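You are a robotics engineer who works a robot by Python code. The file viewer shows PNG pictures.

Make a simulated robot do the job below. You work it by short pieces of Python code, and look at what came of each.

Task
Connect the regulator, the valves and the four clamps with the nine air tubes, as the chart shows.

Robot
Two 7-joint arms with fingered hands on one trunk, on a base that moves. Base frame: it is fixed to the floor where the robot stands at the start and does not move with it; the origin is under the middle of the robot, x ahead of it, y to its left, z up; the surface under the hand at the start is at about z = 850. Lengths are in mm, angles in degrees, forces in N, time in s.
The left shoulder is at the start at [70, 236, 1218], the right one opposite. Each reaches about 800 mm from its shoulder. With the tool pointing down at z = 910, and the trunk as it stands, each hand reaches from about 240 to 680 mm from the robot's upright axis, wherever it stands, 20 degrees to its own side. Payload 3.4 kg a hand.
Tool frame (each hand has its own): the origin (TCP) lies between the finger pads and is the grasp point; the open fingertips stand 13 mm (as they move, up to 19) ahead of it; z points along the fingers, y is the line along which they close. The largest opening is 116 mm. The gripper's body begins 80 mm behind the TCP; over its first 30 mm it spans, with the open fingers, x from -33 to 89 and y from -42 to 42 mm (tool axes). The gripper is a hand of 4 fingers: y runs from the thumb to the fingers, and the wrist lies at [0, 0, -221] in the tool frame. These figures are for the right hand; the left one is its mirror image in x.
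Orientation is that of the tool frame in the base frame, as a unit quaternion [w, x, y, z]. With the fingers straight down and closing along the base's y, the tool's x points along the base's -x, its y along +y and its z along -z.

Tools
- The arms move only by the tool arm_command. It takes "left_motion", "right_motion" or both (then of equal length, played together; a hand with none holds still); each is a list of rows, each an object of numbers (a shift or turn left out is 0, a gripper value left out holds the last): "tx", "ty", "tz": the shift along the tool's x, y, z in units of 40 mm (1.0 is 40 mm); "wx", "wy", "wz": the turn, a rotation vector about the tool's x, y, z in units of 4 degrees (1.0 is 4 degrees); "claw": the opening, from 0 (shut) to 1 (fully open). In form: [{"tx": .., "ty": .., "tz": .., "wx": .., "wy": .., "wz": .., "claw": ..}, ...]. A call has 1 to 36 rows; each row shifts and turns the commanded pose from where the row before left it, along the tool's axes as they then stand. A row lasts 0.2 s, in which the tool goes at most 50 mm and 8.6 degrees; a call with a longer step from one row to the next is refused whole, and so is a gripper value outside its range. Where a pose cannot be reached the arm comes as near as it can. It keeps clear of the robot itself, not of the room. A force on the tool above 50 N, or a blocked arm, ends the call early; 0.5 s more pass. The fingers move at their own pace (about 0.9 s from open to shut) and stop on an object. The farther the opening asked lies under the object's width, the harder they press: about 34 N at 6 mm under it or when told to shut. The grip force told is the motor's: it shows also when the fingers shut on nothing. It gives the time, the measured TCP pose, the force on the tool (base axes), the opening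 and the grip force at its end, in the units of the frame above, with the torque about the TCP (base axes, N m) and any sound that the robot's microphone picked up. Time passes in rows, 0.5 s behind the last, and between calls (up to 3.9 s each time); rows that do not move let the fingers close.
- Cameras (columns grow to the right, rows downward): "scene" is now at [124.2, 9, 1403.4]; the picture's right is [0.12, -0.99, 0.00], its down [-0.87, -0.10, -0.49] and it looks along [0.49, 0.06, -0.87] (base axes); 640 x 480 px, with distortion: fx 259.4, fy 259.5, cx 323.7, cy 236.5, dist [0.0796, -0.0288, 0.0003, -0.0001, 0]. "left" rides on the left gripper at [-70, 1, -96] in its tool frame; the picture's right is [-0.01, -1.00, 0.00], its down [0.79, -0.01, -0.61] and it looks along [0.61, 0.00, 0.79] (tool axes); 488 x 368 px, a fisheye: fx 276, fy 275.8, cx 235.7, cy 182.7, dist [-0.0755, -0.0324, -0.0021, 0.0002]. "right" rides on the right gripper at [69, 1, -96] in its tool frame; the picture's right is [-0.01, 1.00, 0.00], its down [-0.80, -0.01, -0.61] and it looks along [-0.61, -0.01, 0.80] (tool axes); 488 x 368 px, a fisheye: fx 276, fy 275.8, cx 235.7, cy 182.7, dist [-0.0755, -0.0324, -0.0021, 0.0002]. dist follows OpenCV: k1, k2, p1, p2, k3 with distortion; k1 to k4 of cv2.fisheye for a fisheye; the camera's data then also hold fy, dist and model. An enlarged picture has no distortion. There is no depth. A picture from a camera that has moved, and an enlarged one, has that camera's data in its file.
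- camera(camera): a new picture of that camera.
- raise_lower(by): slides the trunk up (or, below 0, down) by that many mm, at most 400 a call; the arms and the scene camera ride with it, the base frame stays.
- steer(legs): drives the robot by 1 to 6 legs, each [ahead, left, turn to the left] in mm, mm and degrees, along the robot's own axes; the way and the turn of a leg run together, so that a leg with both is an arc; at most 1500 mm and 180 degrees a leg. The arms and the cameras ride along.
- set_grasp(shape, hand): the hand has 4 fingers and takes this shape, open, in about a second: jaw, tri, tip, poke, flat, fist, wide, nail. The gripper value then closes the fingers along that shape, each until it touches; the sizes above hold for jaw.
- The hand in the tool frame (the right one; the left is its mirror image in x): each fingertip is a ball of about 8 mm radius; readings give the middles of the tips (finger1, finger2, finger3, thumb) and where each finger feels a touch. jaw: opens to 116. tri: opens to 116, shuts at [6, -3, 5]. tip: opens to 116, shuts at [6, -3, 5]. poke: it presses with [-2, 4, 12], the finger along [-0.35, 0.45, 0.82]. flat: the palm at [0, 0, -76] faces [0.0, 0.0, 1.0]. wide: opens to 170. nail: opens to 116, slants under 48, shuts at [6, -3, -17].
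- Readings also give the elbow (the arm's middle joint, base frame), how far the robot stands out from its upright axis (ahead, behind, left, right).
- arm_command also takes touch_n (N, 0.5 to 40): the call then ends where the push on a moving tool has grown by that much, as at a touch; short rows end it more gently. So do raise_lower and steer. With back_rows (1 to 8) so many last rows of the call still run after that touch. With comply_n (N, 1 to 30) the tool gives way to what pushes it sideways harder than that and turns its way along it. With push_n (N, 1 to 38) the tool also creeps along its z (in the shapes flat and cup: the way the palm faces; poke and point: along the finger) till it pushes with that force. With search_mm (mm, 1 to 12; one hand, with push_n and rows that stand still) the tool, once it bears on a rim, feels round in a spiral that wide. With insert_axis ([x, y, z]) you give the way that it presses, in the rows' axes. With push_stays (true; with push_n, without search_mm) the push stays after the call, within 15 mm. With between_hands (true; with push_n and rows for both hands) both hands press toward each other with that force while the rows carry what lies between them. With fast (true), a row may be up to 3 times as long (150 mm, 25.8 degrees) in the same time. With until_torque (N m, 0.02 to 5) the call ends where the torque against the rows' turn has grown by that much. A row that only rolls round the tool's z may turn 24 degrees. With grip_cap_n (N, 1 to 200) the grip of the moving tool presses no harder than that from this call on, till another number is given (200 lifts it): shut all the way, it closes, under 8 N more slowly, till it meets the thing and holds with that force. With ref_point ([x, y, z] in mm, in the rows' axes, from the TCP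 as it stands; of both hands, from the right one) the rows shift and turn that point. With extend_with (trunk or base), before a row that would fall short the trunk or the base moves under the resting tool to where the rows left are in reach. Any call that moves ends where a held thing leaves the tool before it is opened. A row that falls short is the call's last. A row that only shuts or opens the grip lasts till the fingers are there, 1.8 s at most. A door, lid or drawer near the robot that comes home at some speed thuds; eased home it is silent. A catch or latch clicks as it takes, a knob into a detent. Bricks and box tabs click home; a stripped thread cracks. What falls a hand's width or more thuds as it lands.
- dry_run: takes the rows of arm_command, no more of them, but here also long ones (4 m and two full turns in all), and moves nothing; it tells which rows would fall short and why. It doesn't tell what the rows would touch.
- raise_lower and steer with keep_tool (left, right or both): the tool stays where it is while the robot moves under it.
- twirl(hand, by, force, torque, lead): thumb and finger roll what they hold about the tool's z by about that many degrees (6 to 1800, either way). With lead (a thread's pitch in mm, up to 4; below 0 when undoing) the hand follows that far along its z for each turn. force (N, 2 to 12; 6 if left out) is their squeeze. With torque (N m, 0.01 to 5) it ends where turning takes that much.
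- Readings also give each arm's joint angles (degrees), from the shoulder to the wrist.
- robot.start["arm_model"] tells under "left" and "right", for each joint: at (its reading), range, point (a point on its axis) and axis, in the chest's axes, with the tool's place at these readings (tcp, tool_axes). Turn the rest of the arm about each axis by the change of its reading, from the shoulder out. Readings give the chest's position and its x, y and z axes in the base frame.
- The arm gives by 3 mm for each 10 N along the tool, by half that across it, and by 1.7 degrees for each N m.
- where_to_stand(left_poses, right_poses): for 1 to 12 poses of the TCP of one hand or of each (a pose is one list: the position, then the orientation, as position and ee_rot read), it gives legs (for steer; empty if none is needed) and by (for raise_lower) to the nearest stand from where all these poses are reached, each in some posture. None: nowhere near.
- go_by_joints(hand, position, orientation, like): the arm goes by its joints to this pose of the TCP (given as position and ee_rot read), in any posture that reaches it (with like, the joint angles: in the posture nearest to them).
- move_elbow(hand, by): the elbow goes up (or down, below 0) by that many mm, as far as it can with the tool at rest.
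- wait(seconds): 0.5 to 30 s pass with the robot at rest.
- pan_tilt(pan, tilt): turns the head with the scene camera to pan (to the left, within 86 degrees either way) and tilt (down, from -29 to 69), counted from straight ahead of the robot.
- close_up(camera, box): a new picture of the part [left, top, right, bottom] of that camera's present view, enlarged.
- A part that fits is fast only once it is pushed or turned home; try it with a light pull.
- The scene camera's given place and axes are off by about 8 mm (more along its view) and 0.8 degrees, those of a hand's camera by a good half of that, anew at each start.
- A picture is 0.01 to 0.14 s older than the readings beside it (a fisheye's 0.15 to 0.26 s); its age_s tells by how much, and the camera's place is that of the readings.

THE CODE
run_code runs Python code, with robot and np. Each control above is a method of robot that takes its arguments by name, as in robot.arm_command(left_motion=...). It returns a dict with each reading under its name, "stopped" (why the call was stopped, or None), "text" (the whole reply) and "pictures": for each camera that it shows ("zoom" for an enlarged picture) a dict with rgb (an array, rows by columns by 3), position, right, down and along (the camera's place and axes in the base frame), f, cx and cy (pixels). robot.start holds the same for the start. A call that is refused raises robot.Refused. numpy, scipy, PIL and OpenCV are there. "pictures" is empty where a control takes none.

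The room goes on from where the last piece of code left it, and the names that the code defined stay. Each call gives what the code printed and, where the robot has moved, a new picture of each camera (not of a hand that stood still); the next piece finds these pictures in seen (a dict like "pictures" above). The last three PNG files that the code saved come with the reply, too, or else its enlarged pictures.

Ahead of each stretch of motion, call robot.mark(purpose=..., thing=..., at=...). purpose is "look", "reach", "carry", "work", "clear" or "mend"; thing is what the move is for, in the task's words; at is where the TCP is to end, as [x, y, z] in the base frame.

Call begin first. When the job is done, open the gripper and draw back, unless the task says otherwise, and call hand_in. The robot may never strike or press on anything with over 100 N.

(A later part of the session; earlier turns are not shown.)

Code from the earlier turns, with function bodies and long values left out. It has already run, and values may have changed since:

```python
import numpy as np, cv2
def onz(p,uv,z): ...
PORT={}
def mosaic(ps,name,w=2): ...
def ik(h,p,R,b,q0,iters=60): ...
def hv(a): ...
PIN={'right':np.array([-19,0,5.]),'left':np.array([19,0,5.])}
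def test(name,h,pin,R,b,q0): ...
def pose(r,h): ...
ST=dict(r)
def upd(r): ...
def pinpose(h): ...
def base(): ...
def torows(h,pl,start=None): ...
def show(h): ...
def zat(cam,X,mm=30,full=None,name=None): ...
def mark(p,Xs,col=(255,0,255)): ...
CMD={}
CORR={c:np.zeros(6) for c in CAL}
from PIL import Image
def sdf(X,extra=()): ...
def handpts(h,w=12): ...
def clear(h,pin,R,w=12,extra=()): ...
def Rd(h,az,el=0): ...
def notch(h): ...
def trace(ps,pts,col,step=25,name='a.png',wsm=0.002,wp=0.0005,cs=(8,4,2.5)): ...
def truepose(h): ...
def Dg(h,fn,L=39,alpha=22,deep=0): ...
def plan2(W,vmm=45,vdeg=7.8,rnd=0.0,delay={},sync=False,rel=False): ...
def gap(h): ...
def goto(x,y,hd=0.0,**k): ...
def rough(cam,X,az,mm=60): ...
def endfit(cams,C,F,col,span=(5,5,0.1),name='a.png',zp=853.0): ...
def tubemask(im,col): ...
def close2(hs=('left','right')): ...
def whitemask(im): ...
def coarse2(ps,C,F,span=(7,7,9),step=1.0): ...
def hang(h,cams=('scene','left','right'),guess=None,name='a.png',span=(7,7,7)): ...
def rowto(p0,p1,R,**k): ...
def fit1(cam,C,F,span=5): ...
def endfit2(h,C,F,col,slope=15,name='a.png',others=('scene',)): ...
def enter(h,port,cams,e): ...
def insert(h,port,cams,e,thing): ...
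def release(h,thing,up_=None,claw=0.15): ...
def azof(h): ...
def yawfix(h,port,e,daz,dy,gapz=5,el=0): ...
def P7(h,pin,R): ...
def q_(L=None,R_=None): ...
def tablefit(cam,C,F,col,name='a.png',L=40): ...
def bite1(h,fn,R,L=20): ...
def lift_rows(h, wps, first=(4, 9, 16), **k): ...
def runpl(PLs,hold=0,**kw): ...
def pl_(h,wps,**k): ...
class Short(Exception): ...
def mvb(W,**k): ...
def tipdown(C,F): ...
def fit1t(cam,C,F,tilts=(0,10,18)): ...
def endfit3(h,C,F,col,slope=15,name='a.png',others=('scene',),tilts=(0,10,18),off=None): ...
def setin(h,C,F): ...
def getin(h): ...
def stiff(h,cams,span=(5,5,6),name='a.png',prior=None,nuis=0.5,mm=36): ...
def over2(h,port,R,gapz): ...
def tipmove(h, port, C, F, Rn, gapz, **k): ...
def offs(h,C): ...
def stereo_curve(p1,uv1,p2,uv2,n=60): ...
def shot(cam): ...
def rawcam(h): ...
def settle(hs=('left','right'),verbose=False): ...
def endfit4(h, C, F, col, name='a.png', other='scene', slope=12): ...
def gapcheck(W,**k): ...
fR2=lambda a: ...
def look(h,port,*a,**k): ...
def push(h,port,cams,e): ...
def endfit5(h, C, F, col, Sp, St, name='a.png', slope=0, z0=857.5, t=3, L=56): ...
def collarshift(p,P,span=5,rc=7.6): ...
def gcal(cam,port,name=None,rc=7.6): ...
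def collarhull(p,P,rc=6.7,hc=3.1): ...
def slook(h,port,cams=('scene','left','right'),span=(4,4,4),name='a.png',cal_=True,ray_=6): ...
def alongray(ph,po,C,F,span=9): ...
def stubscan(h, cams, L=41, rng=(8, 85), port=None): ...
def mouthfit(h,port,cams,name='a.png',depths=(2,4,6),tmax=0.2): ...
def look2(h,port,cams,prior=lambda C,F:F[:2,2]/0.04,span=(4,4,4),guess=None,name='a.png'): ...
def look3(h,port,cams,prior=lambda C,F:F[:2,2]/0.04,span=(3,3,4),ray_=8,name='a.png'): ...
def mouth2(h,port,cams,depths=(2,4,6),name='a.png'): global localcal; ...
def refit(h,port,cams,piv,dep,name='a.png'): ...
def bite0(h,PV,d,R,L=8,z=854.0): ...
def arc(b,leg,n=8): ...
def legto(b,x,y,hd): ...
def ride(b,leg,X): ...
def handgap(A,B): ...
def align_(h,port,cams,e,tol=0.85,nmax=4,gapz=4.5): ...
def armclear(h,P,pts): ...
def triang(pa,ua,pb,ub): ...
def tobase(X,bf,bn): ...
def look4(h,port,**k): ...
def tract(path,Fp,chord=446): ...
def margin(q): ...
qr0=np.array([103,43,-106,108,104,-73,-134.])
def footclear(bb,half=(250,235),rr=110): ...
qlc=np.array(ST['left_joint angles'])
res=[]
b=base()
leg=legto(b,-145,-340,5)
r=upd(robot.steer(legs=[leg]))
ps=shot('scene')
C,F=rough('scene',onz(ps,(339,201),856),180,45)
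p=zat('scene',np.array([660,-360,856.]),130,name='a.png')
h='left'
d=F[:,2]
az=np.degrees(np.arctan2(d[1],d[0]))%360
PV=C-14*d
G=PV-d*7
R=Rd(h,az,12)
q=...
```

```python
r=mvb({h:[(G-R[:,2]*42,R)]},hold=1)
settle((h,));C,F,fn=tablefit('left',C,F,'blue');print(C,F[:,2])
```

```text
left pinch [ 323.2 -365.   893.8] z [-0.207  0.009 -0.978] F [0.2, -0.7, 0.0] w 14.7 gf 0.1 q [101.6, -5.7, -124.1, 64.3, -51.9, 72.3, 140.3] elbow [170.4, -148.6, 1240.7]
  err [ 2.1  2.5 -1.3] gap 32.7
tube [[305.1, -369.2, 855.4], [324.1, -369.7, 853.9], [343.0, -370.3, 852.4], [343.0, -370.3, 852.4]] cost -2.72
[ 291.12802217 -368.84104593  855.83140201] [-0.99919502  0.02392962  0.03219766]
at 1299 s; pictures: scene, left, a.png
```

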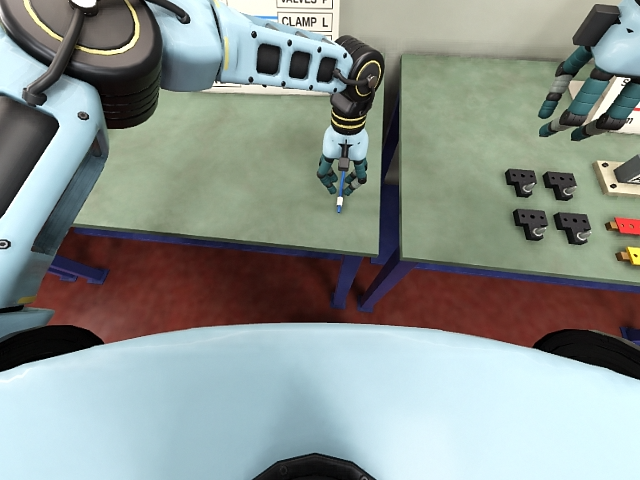

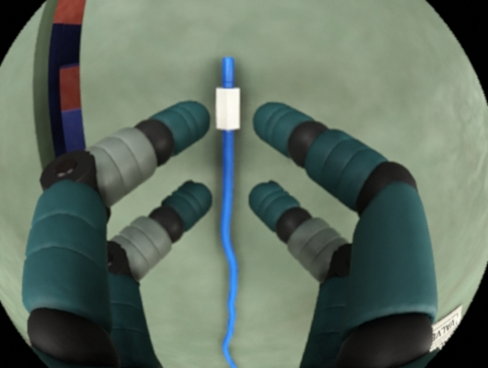

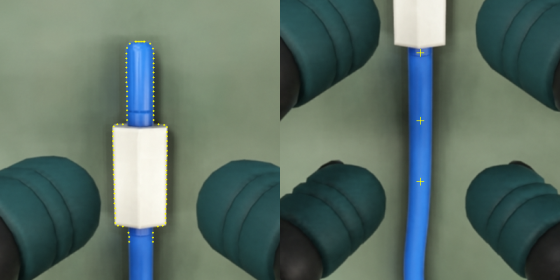

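```python
PV=fn(0);d=fn(0)-fn(16);d[2]=0;d/=np.linalg.norm(d);az=np.degrees(np.arctan2(d[1],d[0]))%360;print(az)
R=Rd(h,az,16);settle((h,));CMD[h]=pose(ST,h)
pin=bite0(h,PV,d,R,L=7);print(pin)
p=zat('left',PV,40,name='a.png')
```

```text
178.59406257521493
left pinch [ 310.6 -368.5  855.7] z [-0.277  0.01  -0.961] F [-0.3, 0.2, 3.6] w 14.8 gf 0.0 q [95.0, -8.0, -125.3, 58.1, -51.4, 73.4, 137.4] elbow [171.4, -156.5, 1213.0]
  err [-0.6  0.8  1.7] gap 30.9
bite gap 16.5 [0.7, 0.1, 8.2] tips [[ 314.6 -358.4  858.7]
 [ 313.2 -374.9  859. ]
 [ 276.6 -371.4  868.8]
 [ 278.2 -361.2  869.1]] target [ 312.1 -369.4  855.4]
[ 312.96782879 -366.08841874  856.21373363]
at 1303 s; pictures: scene, left, a.png
```

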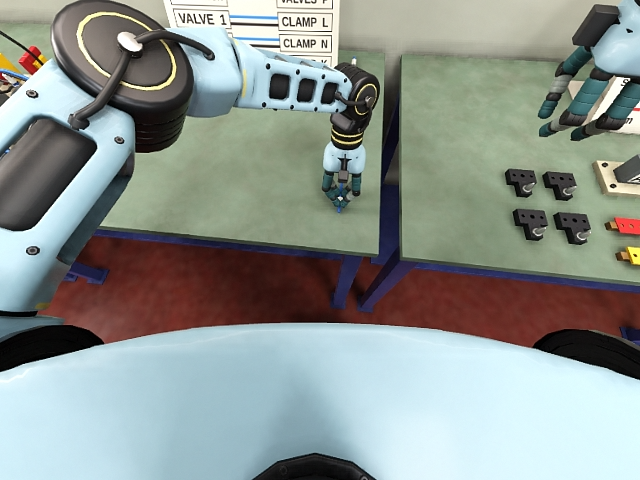

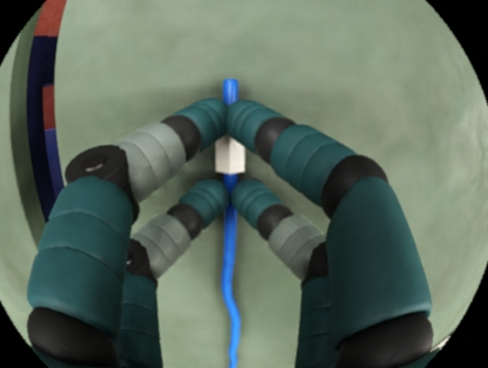

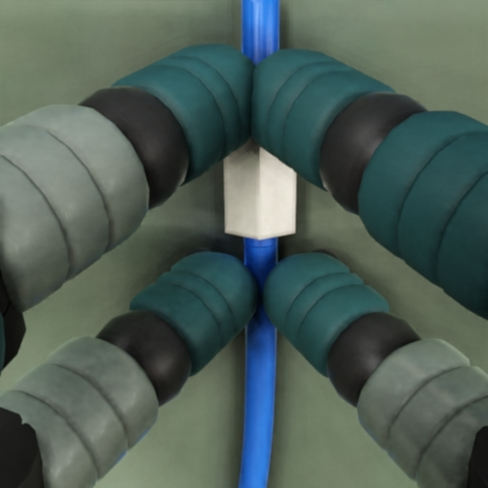

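```python
settle((h,));CMD[h]=pose(ST,h)
path=[(313,-366,856),(255,-360,1015),(240,-255,1090),(285,-10,1126)];print(tract(path,(771,-378),428))
WP=[(np.array(path[1],float),Rd(h,178,20)),(np.array(path[2],float),Rd(h,164,24)),(np.array(path[3],float),Rd(h,130,28))]
pl=lift_rows(h,WP,vmm=32,rnd=1.5)
print(len(pl),robot.dry_run(left_motion=torows(h,pl,CMD[h]))['text'])
```

```text
[(array([ 652., -374.]), -2), (array([ 582., -361.]), -17), (array([ 482., -277.]), -54)]
22 every row is in reach
left fingertips at the last pose, as now bent (base frame): [[260.0, 11.0, 1144.0], [281.0, -15.0, 1127.0], [293.0, -5.0, 1127.0], [269.0, 18.0, 1145.0]]
at 1305 s; pictures: scene
```

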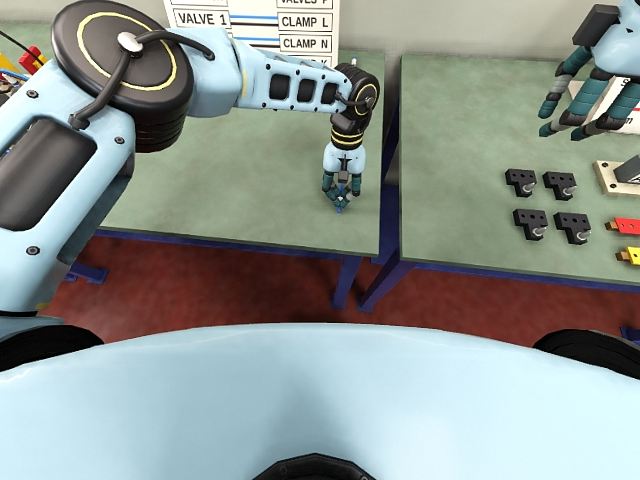

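```python
robot.mark(purpose='carry',thing='last blue air tube',at=pl[-1][0].tolist())
r=runpl({h:pl})
p=zat('left',pinpose(h)[0],40,name='a.png')
```

```text
left pinch [ 286.7   -8.7 1123.2] z [-0.312  0.359 -0.88 ] F [-0.6, 0.4, 0.2] w 0.1 gf 3.0 q [129.9, 39.9, -124.0, 84.2, -69.9, 114.4, 68.1] elbow [69.9, 51.3, 1332.6]
  gap 16.0
at 1310 s; pictures: scene, left, a.png
```

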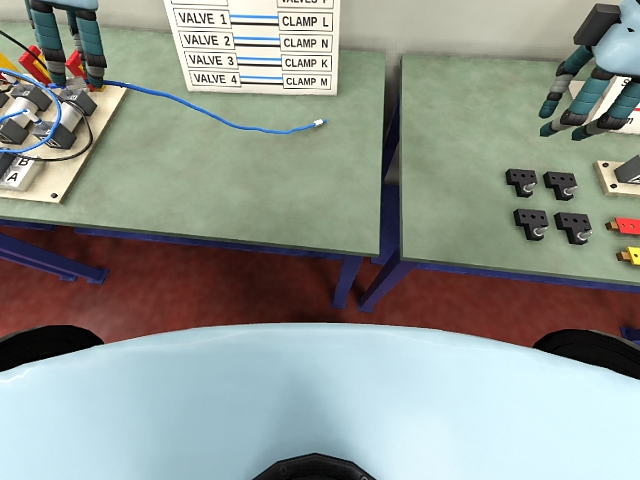

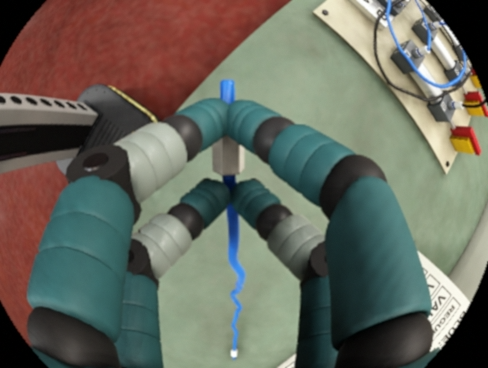

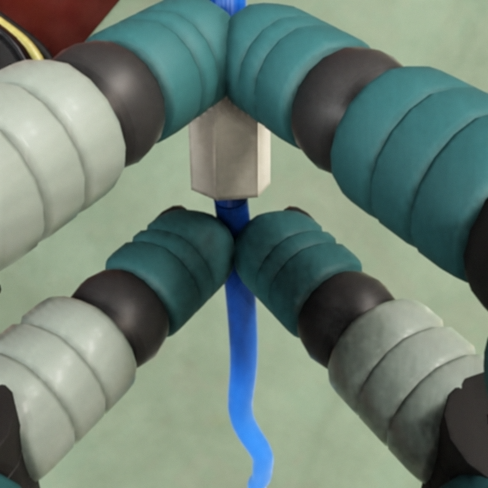

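```python
ps=shot('scene');X=onz(ps,(318,123),856);Cs,Fs=rough('scene',X,-52,45);print(Cs,Fs[:,2])
p=zat('scene',Cs+[-30,40,10],100,name='a.png')
settle();pl_,Rl=pinpose('left') if False else (pl_,None);Lpin,Rl=pinpose('left');azr=np.degrees(np.arctan2(Fs[1,2],Fs[0,2]));Gr=Cs-Fs[:,2]*54;Gr[2]=858;res=[]
for bx in(-130,-100,-70,-40,-10):
  for by in(-330,-280,-230,-180,-130):
    for bh in(-15,-5,5,15,25):
        bb=(bx,by,bh,1205);fc=footclear(np.array(bb[:3]))
        if fc<30: continue
        q=np.array(ST['left_joint angles']);w=0;ms=[]
        for X,R_ in[(Lpin,Rl),(np.r_[Lpin[:2],858],Rd('left',azr+180,15))]:
            q,e,P=ik('left',X-R_@PIN['left'],R_,bb,q,40);w=max(w,e);ms.append(margin(q))
        q=qr0
        for X,R_ in[(Gr,Rd('right',azr,18)),(Gr+[-20,20,270],Rd('right',azr,28))]:
            q,e,P=ik('right',X-R_@PIN['right'],R_,bb,q,40);w=max(w,e);ms.append(margin(q))
        if w<0.01: res.append((bb,round(fc),np.round(ms)))
res.sort(key=lambda r:-np.minimum(r[2],12).sum())
for r_0 in res[:14]: print(r_0)
```

```text
[ 532.367748   -292.36221813  856.        ] [ 0.45887438 -0.88850116  0.        ]
((-40, -130, -5, 1205), 32, array([11., 11., 21., 13.]))
((-70, -130, -5, 1205), 53, array([ 9., 13., 13., 11.]))
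((-40, -130, 5, 1205), 40, array([ 9., 17., 28., 11.]))
((-70, -130, 5, 1205), 56, array([ 7., 18., 24., 12.]))
((-100, -180, 5, 1205), 44, array([ 5., 18., 16., 12.]))
((-100, -130, 5, 1205), 76, array([ 5., 19., 16., 13.]))
((-10, -130, 15, 1205), 51, array([ 9., 19., 24.,  7.]))
((-40, -130, 15, 1205), 59, array([ 7., 20., 25.,  8.]))
((-130, -130, 15, 1205), 105, array([ 2., 20., 18., 12.]))
((-70, -130, 15, 1205), 71, array([ 5., 21., 26.,  9.]))
((-130, -230, 15, 1205), 45, array([ 2., 22., 17., 11.]))
((-130, -180, 15, 1205), 70, array([ 2., 22., 19., 11.]))
((-100, -180, 15, 1205), 48, array([ 3., 22., 26., 10.]))
((-100, -130, 15, 1205), 86, array([ 3., 22., 24., 10.]))
at 1310 s; pictures: a.png
```

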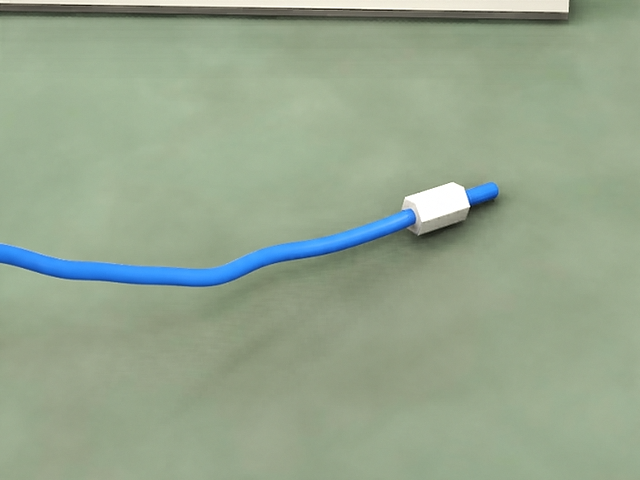

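```python
b=base();leg=legto(b,-80,-130,5);print(min(footclear(np.array(q)) for q in arc(b,leg)))
robot.mark(purpose='reach',thing='last blue air tube',at=[515,-260,865])
r=upd(robot.steer(legs=[leg],keep_tool='left'));settle()
for k in CMD: CMD[k]=pose(ST,k)
print(base(),gap('left'),r.get('heard'),r.get('cut short'));show('left');show('right')
Cs,Fs=rough('scene',Cs,-60,45);print(Cs,Fs[:,2])
```

```text
34.86374683487492
(-77.6, -131.0, 5.0, 1202.2) 16.0 None None
left pinch [ 283.6   -8.6 1124.1] z [-0.309  0.354 -0.883] F [0.1, -0.8, 0.0] w 0.1 gf 3.2 q [130.3, 15.6, -112.2, 93.1, -45.4, 108.1, 101.9] elbow [175.6, 179.7, 1370.9]
right pinch [ 360.6 -396.8 1105.5] z [-0.017 -0.085 -0.996] F [0.8, 0.2, 0.0] w 16.3 gf 0.0 q [123.1, 69.6, -103.0, 111.5, 104.5, -106.9, -123.1] elbow [138.3, -593.4, 1265.2]
[ 530.0977283  -291.46485671  856.        ] [ 0.66012685 -0.75115414  0.        ]
at 1316 s; pictures: scene, right, 5287_zoom.png
```

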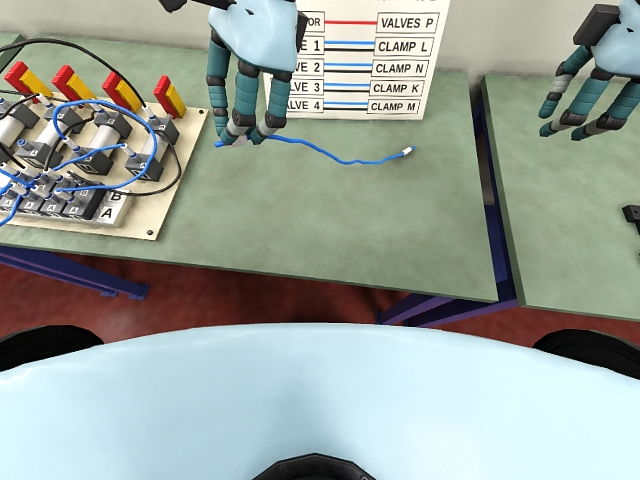

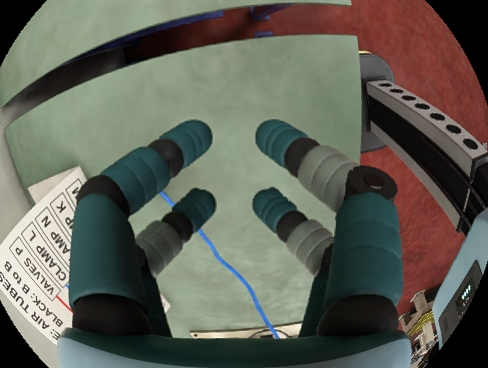

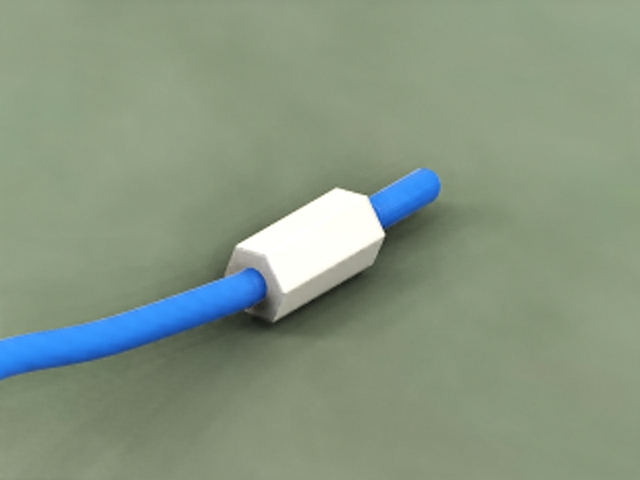

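```python
h='right';X=Cs-hv(-52)*52;X[2]=930
Sp=zat('scene',Cs+Fs[:,2]*8,34);St=zat('scene',Cs-Fs[:,2]*39,48)
r=mvb({h:[(X,Rd(h,308,20),0.15)]},hold=1);settle()
Cr,Fr_=rough('right',Cs,-50,45);print(Cr,Fr_[:,2])
Cr,Fr_,fnr=endfit4('right',Cr,Fr_,'blue')
G,R,az,el=Dg('right',fnr,40.5,25,3);print(G,az,el,clear('right',G,R))
```

```text
right pinch [ 496.7 -248.3  929.4] z [ 0.211 -0.269 -0.94 ] F [0.4, 0.3, -0.5] w 16.3 gf 0.0 q [99.7, 26.4, -112.3, 81.9, 82.4, -81.1, -156.6] elbow [272.1, -433.1, 1232.1]
  err [-1.4  2.2 -0.6] gap 33.8
[ 532.37449995 -287.92613032  856.        ] [ 0.64594774 -0.76338164  0.        ]
tilt 0.7 pivot [ 523.2 -276.8  856.1] offset [3.8 2.5 0.1]
tube [[523.3, -276.7, 856.1], [511.8, -262.5, 861.1], [500.9, -248.1, 867.0], [492.1, -235.9, 872.6]] cost -5.62
[ 499.72095226 -246.52896032  864.82307618] -52.03300504083849 8.219245569583876 (np.float64(476.66056667268856), np.float64(11.48198924813255))
at 1318 s; pictures: scene, right, a.png
```

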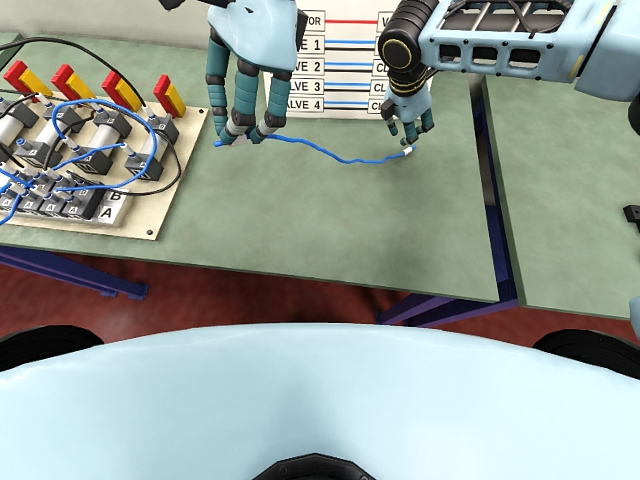

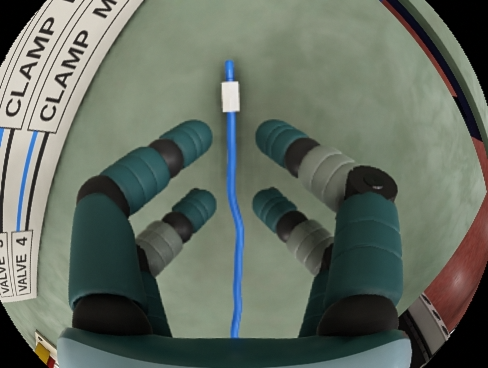

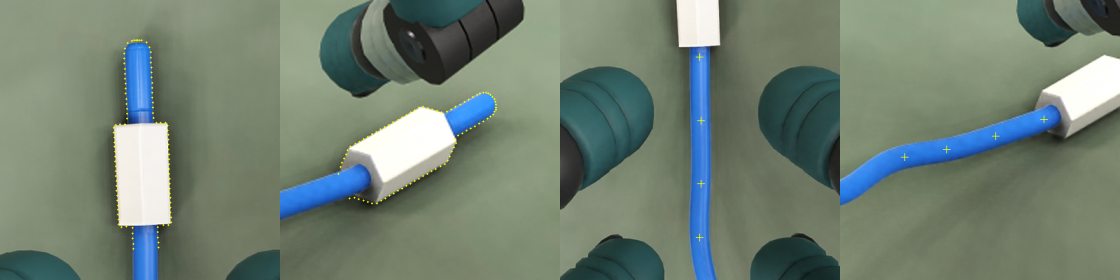

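```python
G,R,az,el=Dg('right',fnr,40.5,23,3)
robot.mark(purpose='reach',thing='last blue air tube',at=(G-R@PIN[h]).tolist())
settle();CMD[h]=pose(ST,h)
r=mvb({h:[(G-R[:,2]*22,R),(G,R)]},rel=True,vmm=24,rnd=0.6,hold=2)
settle((h,));print(pinpose(h)[0]-G)
p=zat(h,G+hv(az)*15,45);Image.fromarray(mark(p,[pinpose(h)[0]])).save('a.png')
```

```text
right pinch [ 499.  -247.7  865.9] z [ 0.068 -0.084 -0.994] F [0.2, -0.7, -0.1] w 16.3 gf 0.2 q [89.2, 27.9, -108.0, 71.1, 88.8, -73.4, -168.6] elbow [272.8, -437.2, 1190.7]
  err [-0.7 -1.2  1.1] gap 33.8
[-0.83751399  0.58115305  2.24326061]
at 1321 s; pictures: scene, right, a.png
```

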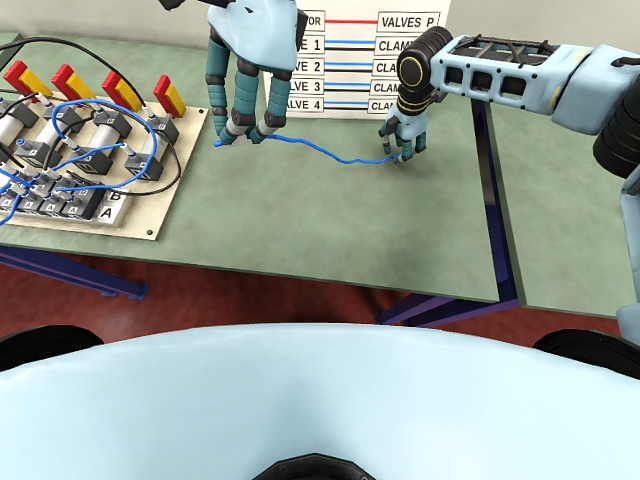

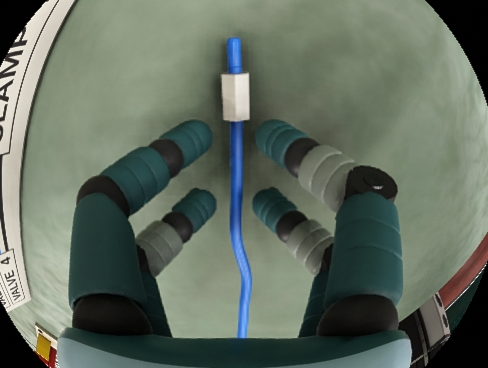

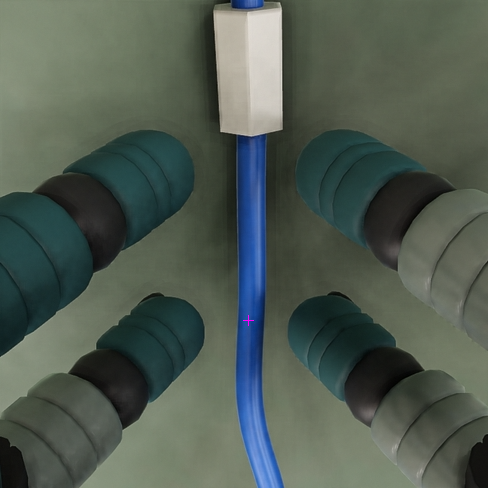

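```python
r=upd(robot.arm_command(right_motion=[{'tz':0.05},{'claw':0.0}],grip_cap_n=12));print(gap('right'),gap('left'),r['right_fingertips'],r['right_ft_force'])
p=zat(h,G+hv(az)*15,45,name='a.png')
```

```text
20.3 16.0 [[18.2, 7.6, 6.3], [-19.4, 10.0, 5.8], [-19.0, -10.3, 5.8], [19.1, -5.1, 5.5]] [-0.2, 0.9, 0.7]
at 1322 s; pictures: scene, right, a.png
```

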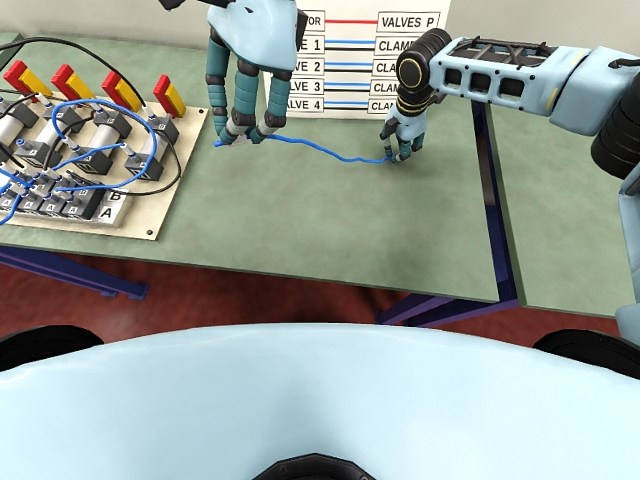

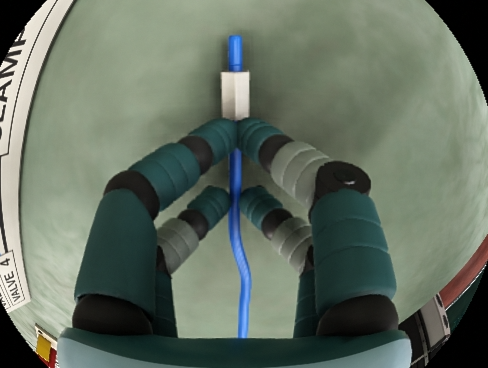

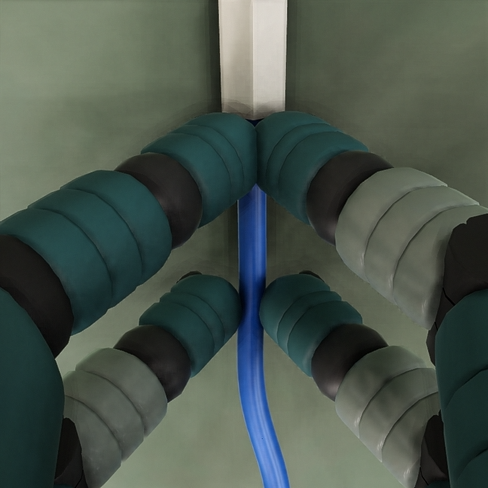

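```python
settle()
for k in CMD: CMD[k]=pose(ST,k)
RP=np.array([472,-232,1128.]);dd=hv(126);LP=RP+dd*297;LP[2]=859.5;print(LP)
W={'right':[(np.array([503,-258,995.]),Rd('right',304,16)),(RP,Rd('right',305,28))],'left':[(np.array([278,12,990.]),Rd('left',128,18)),(LP+[0,0,16],Rd('left',126,16))]}
mvb(W,dryrun=True,sync=True,vmm=34,rnd=1.5);gapcheck(W,sync=True,vmm=34,rnd=1.5)
```

```text
[297.42778007   8.27804733 859.5       ]
11 rows
every row is in reach
left fingertips at the last pose, as now bent (base frame): [[273.0, 34.0, 889.0], [294.0, 4.0, 880.0], [307.0, 13.0, 880.0], [283.0, 40.0, 890.0]]
right fingertips at the last pose, as now bent (base frame): [[484.0, -262.0, 1148.0], [463.0, -236.0, 1130.0], [478.0, -226.0, 1130.0], [493.0, -256.0, 1148.0]]
grip-grip [398, 374, 357, 345, 339, 337, 340, 350, 366, 382, 389]
wrist-wrist [310, 282, 259, 243, 233, 228, 230, 240, 259, 278, 287]
at 1325 s; pictures: scene
```

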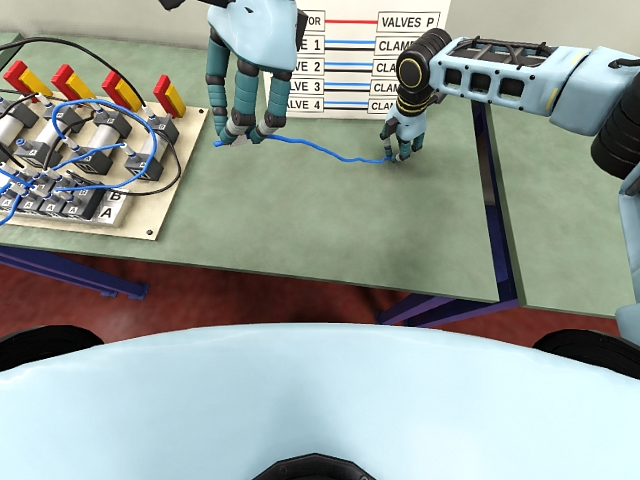

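```python
robot.mark(purpose='carry',thing='last blue air tube',at=LP.tolist())
W['left'][-1]=(LP+dd*4+[0,0,9],Rd('left',126,16))
r=mvb(W,sync=True,vmm=34,rnd=1.5)
pin=pinpose('left')[0];p=zat('scene',pin,70);p2=zat('left',pin+dd*15,45);mosaic([cv2.resize(q['rgb'],(488,488)) for q in(p,p2)],'a.png',2)
```

```text
right pinch [ 470.8 -232.2 1127. ] z [ 0.269 -0.389 -0.881] F [-0.3, 1.0, -0.5] w 0.0 gf 12.5 q [118.9, 22.3, -104.5, 82.7, 91.1, -103.2, -155.6] elbow [251.2, -411.7, 1325.2]
  err [-1.3 -0.2 -1. ] gap 18.5
left pinch [297.9  12.6 868.6] z [-0.164  0.224 -0.961] F [-1.0, 0.0, -1.0] w 0.1 gf 5.1 q [108.3, 19.5, -129.0, 106.3, -75.0, 69.9, 106.1] elbow [218.2, 208.5, 1268.5]
  err [2.9 1.1 0.1] gap 14.7
at 1328 s; pictures: scene, right, left, a.png
```

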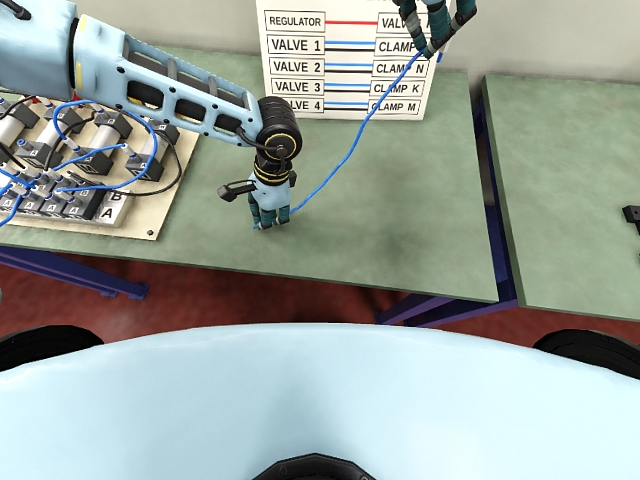

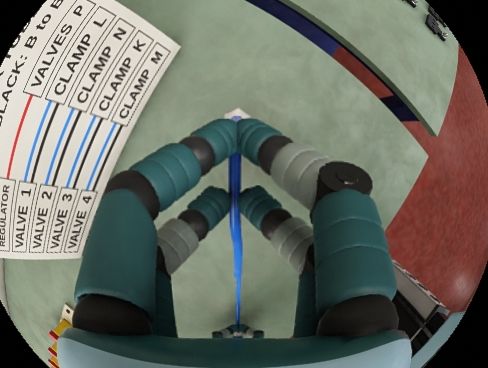

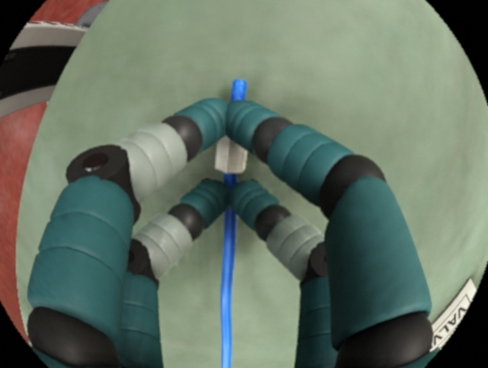

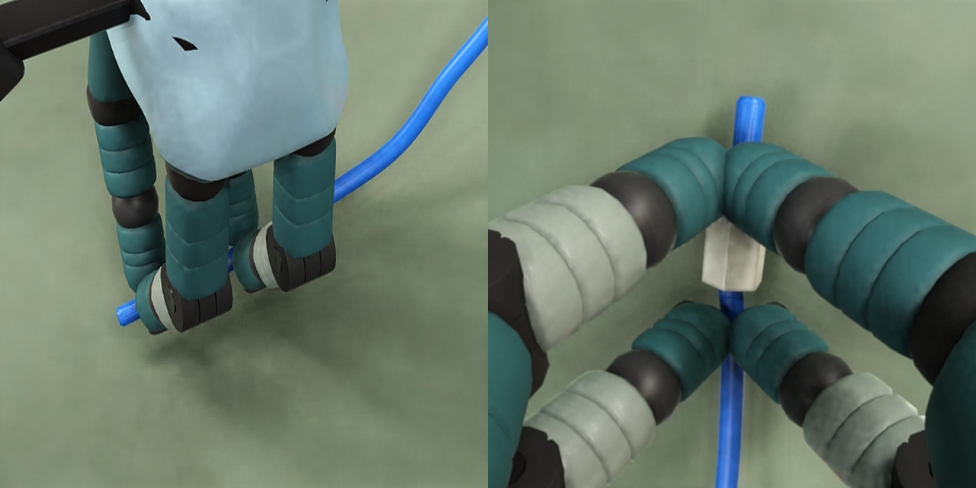

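```python
h='left';settle();CMD[h]=pose(ST,h);pin,R0=pinpose(h)
X=pin+dd*7;X[2]=859
r=mvb({h:[(X,R0)]},vmm=12,rel=True,touch_n=4)
upd(robot.arm_command(left_motion=[{'claw':0.15}]));settle();CMD[h]=pose(ST,h)
robot.mark(purpose='reach',thing='last blue air tube',at=(X-dd*15+[0,0,12]).tolist())
r=mvb({h:[(X+[0,0,28],R0),(X-dd*30+[0,0,62],Rd(h,126,16))]},rnd=0.6,vmm=30,hold=1);settle()
Cl,Fl=rough('left',X+dd*20,126,50);print(Cl,Fl[:,2])
```

```text
left pinch [293.1  17.7 862.6] z [-0.164  0.224 -0.961] F [-0.5, -0.3, 0.2] w 0.1 gf 4.9 q [107.7, 20.1, -130.0, 107.4, -76.4, 68.8, 106.7] elbow [217.7, 210.3, 1266.0]
  err [-0.2  0.8  3.6] gap 12.0
left pinch [311.8  -3.7 923.7] z [-0.164  0.22  -0.962] F [0.3, 0.5, 0.2] w 17.1 gf 0.1 q [112.6, 19.0, -123.7, 104.1, -69.0, 76.4, 104.0] elbow [212.3, 205.3, 1290.1]
  err [0.7 3.5 2.7] gap 35.0
[275.7516346   38.01497079 856.        ] [-0.5602244   0.82834088  0.        ]
at 1335 s; pictures: scene, left, 5338_zoom.png
```

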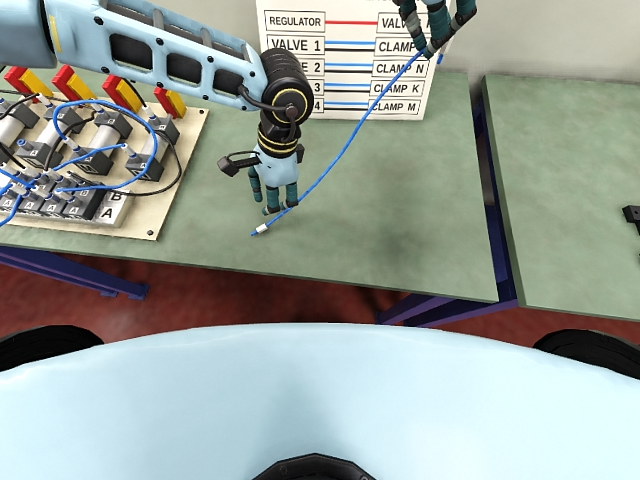

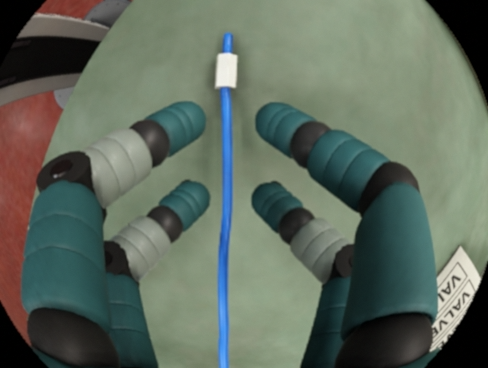

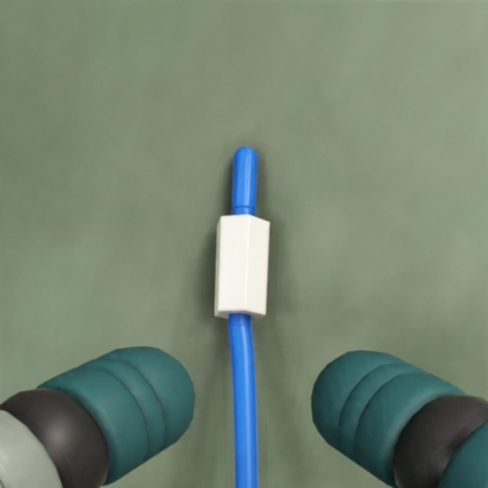

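```python
Cl,Fl,fnl=endfit4('left',Cl,Fl,'blue')
G,R,az,el=Dg('left',fnl,40.5,24,3);print(G,az,el,clear('left',G,R))
```

```text
tilt 13.2 pivot [284.   25.5 861.7] offset [ 0.2 -1.   0.1]
tube [[284.1, 25.7, 861.7], [295.9, 11.8, 867.3], [307.2, -2.4, 872.8], [316.4, -14.6, 877.5]] cost -5.55
[308.41096987  -4.03721836 870.58651252] 129.25793931586426 6.963610696035065 (np.float64(244.45236379800906), np.float64(17.257005931850813))
at 1339 s; pictures: a.png
```

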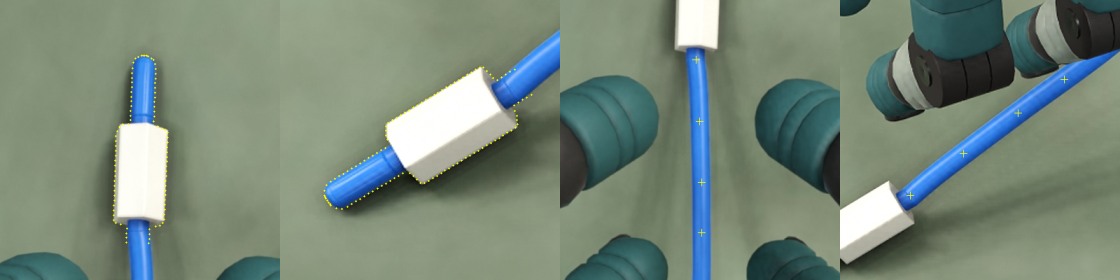

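```python
G,R,az,el=Dg('left',fnl,40.5,24,3.8)
settle();CMD[h]=pose(ST,h)
r=mvb({h:[(G-R[:,2]*20,R),(G,R)]},rel=True,vmm=24,rnd=0.6,hold=2)
settle((h,));print(pinpose(h)[0]-G)
p=zat(h,G+hv(az)*25,50);p2=zat('scene',G+hv(az)*25,60);mosaic([cv2.resize(im,(488,488)) for im in(mark(p,[pinpose(h)[0],fnl(0)]),mark(p2,[fnl(0),fnl(55)]))],'a.png',2)
```

```text
left pinch [309.2  -4.  871.6] z [-0.078  0.097 -0.992] F [0.4, 0.7, 0.2] w 17.1 gf 0.0 q [108.7, 23.6, -128.0, 110.1, -79.5, 62.9, 111.0] elbow [211.5, 222.2, 1268.8]
  err [ 0.9 -0.1  1.9] gap 35.0
[-0.03789478 -1.92875287  1.29033648]
at 1344 s; pictures: scene, left, a.png
```

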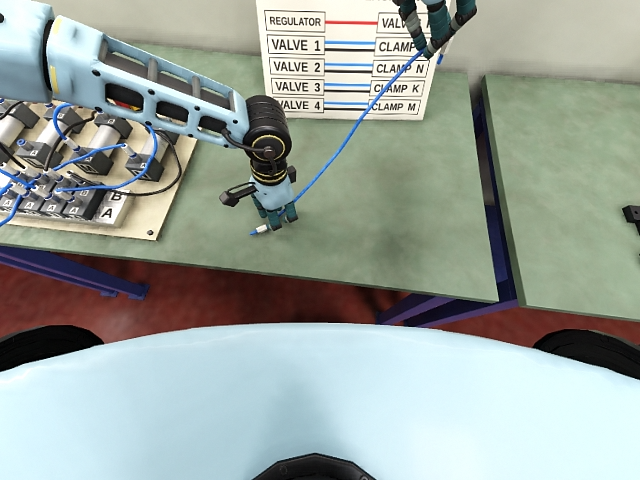

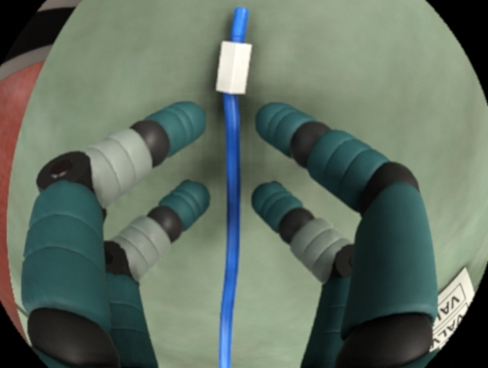

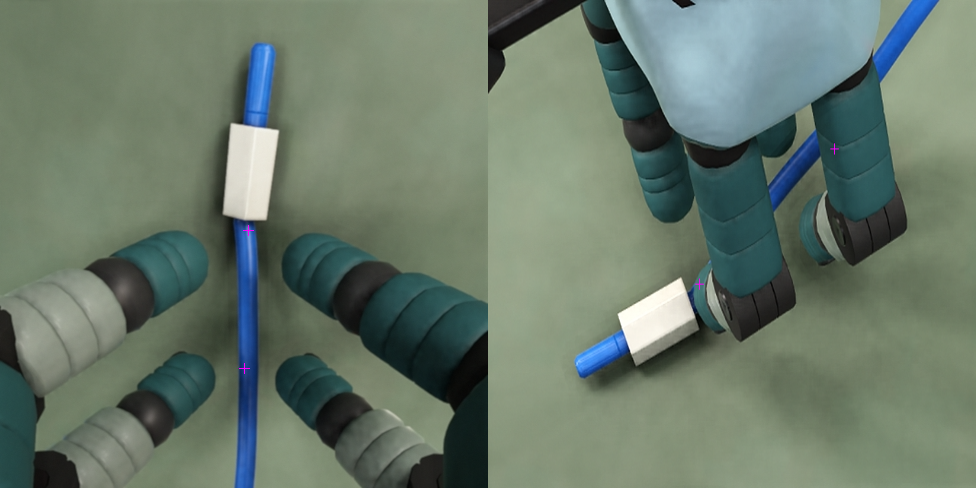

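```python
Cl,Fl=rough('left',Cl,122,45)
Cl,Fl,fnl=endfit4('left',Cl,Fl,'blue',slope=20)
G,R,az,el=Dg('left',fnl,40.5,24,3);print(G,az,el,pinpose(h)[0]-G)
p0,R0=pose(ST,h);print([(R0.T@(fnl(a)-p0)).round(1) for a in(0,20,40.5)])
```

```text
tilt 0.1 pivot [282.8  24.6 856. ] offset [-0.1 -2.   0.1]
tube [[283.0, 24.8, 856.0], [294.7, 12.3, 864.3], [305.8, -0.3, 873.2], [314.6, -11.1, 881.0]] cost -2.64
[307.32585972  -2.11772975 871.37196571] 132.09117271455514 -2.9985903538196617 [ 0.98583815 -3.77314075 -0.28921539]
[array([-18.5,   0.2,  28.9]), array([-1.8, -1. , 18. ]), array([14.9, -1.6,  6.2])]
at 1349 s; pictures: a.png
```

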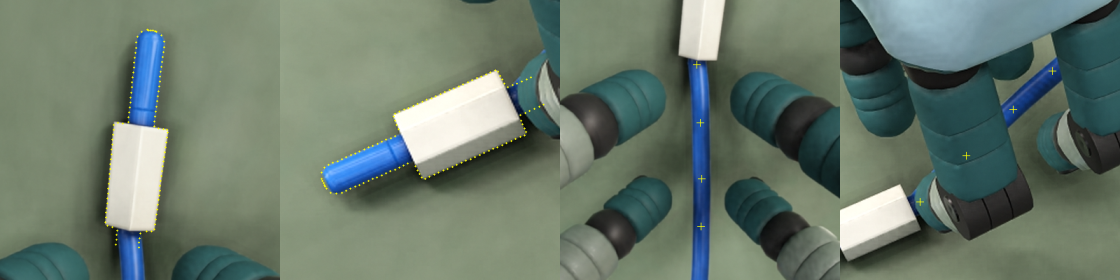

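```python
G,R,az,el=Dg('left',fnl,40.5,26,3.2)
settle();CMD[h]=pose(ST,h)
r=mvb({h:[(G,R)]},rel=True,vmm=24,hold=2);settle((h,));print(pinpose(h)[0]-G)
p0,R0=pose(ST,h);T_=np.array([R0.T@(fnl(a)-p0) for a in np.arange(0,56.)]);i=np.argmin(abs(T_[:,0]-19));print(i,T_[i].round(1))
if 38<=i<=43 and 3<T_[i][2]<8: close2(('left',))
p=zat(h,G+hv(az)*20,45,name='a.png')
```

```text
left pinch [3.085e+02 3.000e-01 8.716e+02] z [ 0.018 -0.014 -1.   ] F [-0.1, 0.5, 0.6] w 17.1 gf 0.2 q [108.6, 31.6, -128.7, 117.8, -89.5, 56.5, 117.9] elbow [194.0, 260.8, 1259.9]
  err [1.2 2.3 0.4] gap 35.0
[ 1.28366673  1.48139685 -0.16841448]
40 [18.8  1.9  5.9]
left gap 20.6 [[-18.9, 7.4, 6.1], [19.0, 9.1, 6.2], [18.4, -11.5, 6.7], [-17.6, -3.8, 5.9]] [0.3, -0.5, 0.8]
at 1354 s; pictures: scene, left, a.png
```

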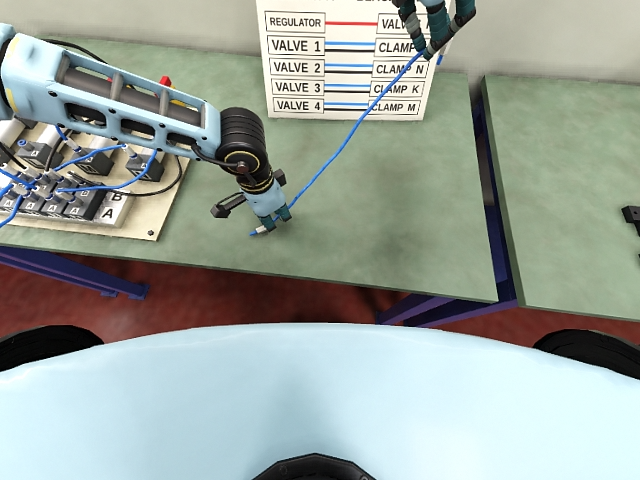

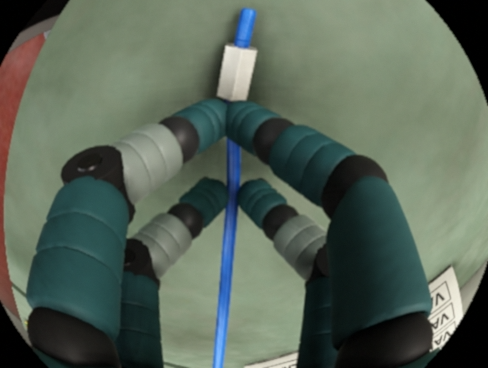

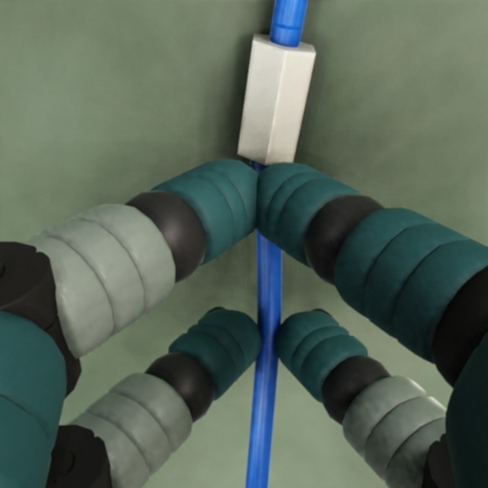

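```python
settle()
for k in CMD: CMD[k]=pose(ST,k)
qr=ST['right_joint angles'];ql=ST['left_joint angles']
for bb in[(-120,520,15,1215),(-140,520,10,1215),(-110,540,5,1215),(-150,500,15,1215)]:
    print(bb)
    for az in(290,305):
        R=Rd('right',az,-8);X=PORT['LA']-hv(az)*40+[0,0,62];q=test(f'R az{az}','right',X,R,bb,qr)
    test('R front','right',[270,640,1050],Rd('right',300,-5),bb,qr)
    test('L wait','left',[225,880,1020],Rd('left',115,15),bb,ql)
    for az in(-40,-60):
        test(f'L 1A {az}','left',PORT['1A']-hv(az)*40+[0,0,62],Rd('left',az,-8),bb,[110,15,-115,100,-70,75,-80])
```

```text
(-120, 520, 15, 1215)
R az290        e=0.001 [  97   29  -99   88  101  -78 -128] elbow [ 277.  267. 1242.] wrist [ 395.  547. 1217.]
R az305        e=0.000 [  96   29  -98   87  102  -81 -144] elbow [ 277.  269. 1239.] wrist [ 397.  549. 1217.]
R front        e=0.000 [ 105   23  -95  101  106  -84 -117] elbow [ 273.  299. 1280.] wrist [ 286.  604. 1278.]
L wait         e=0.001 [ 129   50 -130  114  -77   87   63] elbow [ -12.  995. 1324.] wrist [ 239.  840. 1248.]
L 1A -40       e=0.000 [ 110   -5 -110   85  -64   79  -63] elbow [ 146.  784. 1298.] wrist [ 281.  524. 1214.]
L 1A -60       e=0.000 [ 109   -5 -109   85  -67   80  -82] elbow [ 146.  784. 1296.] wrist [ 278.  521. 1214.]
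(-140, 520, 10, 1215)
R az290        e=0.000 [  95   19  -98   74  102  -80 -136] elbow [ 241.  285. 1237.] wrist [ 395.  548. 1217.]
R az305        e=0.000 [  95   18  -97   73  103  -82 -151] elbow [ 241.  288. 1235.] wrist [ 397.  549. 1217.]
R front        e=0.000 [ 103   15  -94   91  106  -85 -124] elbow [ 235.  303. 1276.] wrist [ 286.  604. 1278.]
L wait         e=0.001 [ 132   55 -133  114  -79   89   63] elbow [ -13.  998. 1316.] wrist [ 239.  840. 1248.]
L 1A -40       e=0.002 [ 110    0 -111   86  -63   79  -63] elbow [ 146.  784. 1299.] wrist [ 281.  524. 1214.]
L 1A -60       e=0.002 [ 109    0 -111   86  -67   80  -82] elbow [ 147.  784. 1297.] wrist [ 278.  522. 1214.]
(-110, 540, 5, 1215)
R az290        e=0.001 [  96   17  -98   80  102  -79 -134] elbow [ 250.  280. 1239.] wrist [ 394.  548. 1217.]
R az305        e=0.000 [  95   17  -97   79  103  -82 -149] elbow [ 250.  283. 1236.] wrist [ 397.  549. 1217.]
R front        e=0.000 [ 104   12  -93   96  106  -84 -123] elbow [ 245.  302. 1280.] wrist [ 286.  604. 1278.]
L wait         e=0.000 [ 140   68 -138  127  -82   94   71] elbow [   8. 1034. 1294.] wrist [ 239.  841. 1248.]
L 1A -40       e=0.000 [ 112    5 -112   96  -63   76  -54] elbow [ 194.  800. 1311.] wrist [ 281.  524. 1214.]
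L 1A -60       e=0.000 [ 112    5 -111   96  -67   78  -72] elbow [ 195.  800. 1308.] wrist [ 278.  522. 1214.]
(-150, 500, 15, 1215)
R az290        e=0.000 [  96   23  -98   75  102  -80 -134] elbow [ 250.  280. 1238.] wrist [ 395.  547. 1217.]
R az305        e=0.000 [  95   22  -98   74  103  -82 -149] elbow [ 250.  282. 1236.] wrist [ 397.  549. 1217.]
R front        e=0.000 [ 103   18  -95   91  106  -85 -123] elbow [ 244.  302. 1276.] wrist [ 286.  604. 1278.]
L wait         e=0.002 [ 127   47 -130  105  -77   87   57] elbow [ -27.  969. 1322.] wrist [ 239.  840. 1248.]
L 1A -40       e=0.000 [ 108   -4 -111   79  -64   80  -69] elbow [ 117.  769. 1292.] wrist [ 281.  524. 1214.]
L 1A -60       e=0.000 [ 108   -4 -110   80  -67   82  -88] elbow [ 118.  769. 1290.] wrist [ 278.  521. 1214.]
at 1356 s; pictures: none, as the robot has not moved
```

```python
bf=(-160,520,10);bn=base();dh=bn[2]-bf[2]
Rt=tobase([200,565,1105],bf,bn);Lt=tobase([120,885,1105],bf,bn);print(Rt,Lt)
lp=pinpose('left')[0];rp=pinpose('right')[0]
W={'right':[(rp+[-22,22,-5],Rd('right',305,27)),(Rt,Rd('right',293+dh,12))],'left':[(lp+[-2,2,40],Rd('left',131,0)),(Lt,Rd('left',107+dh,12))]}
mvb(W,dryrun=True,sync=True,rnd=1.5,vmm=38);gapcheck(W,sync=True,rnd=1.5,vmm=38)
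legs=[legto(bn,-150,100,7)];legs.append(legto((-150,100,7),*bf));print(legs,footclear(np.array(bn[:3])))
print(ride(bn,legs[0],Lt).round()[::2]);print(ride(bn,legs[0],Rt).round()[::2])
```

```text
[ 284.95209974 -117.64730598 1105.        ] [ 233.14636157  208.10745683 1105.        ]
12 rows
every row is in reach
left fingertips at the last pose, as now bent (base frame): [[218.0, 243.0, 1116.0], [223.0, 207.0, 1107.0], [242.0, 211.0, 1107.0], [228.0, 244.0, 1117.0]]
right fingertips at the last pose, as now bent (base frame): [[289.0, -157.0, 1116.0], [274.0, -122.0, 1108.0], [291.0, -117.0, 1108.0], [298.0, -154.0, 1116.0]]
grip-grip [367, 345, 328, 316, 309, 306, 306, 308, 313, 320, 326, 329]
wrist-wrist [306, 284, 266, 254, 247, 243, 243, 246, 252, 260, 268, 271]
[[-47.8492866142129, 237.4139239794276, 2.0], [52.195756237713226, 416.91237963127077, 3.0]] 59.8412926127867
[[ 233.  208. 1105.]
 [ 213.  269. 1105.]
 [ 192.  329. 1105.]
 [ 171.  390. 1105.]
 [ 149.  450. 1105.]]
[[ 285. -118. 1105.]
 [ 267.  -56. 1105.]
 [ 249.    5. 1105.]
 [ 231.   65. 1105.]
 [ 212.  126. 1105.]]
at 1358 s; pictures: scene
```

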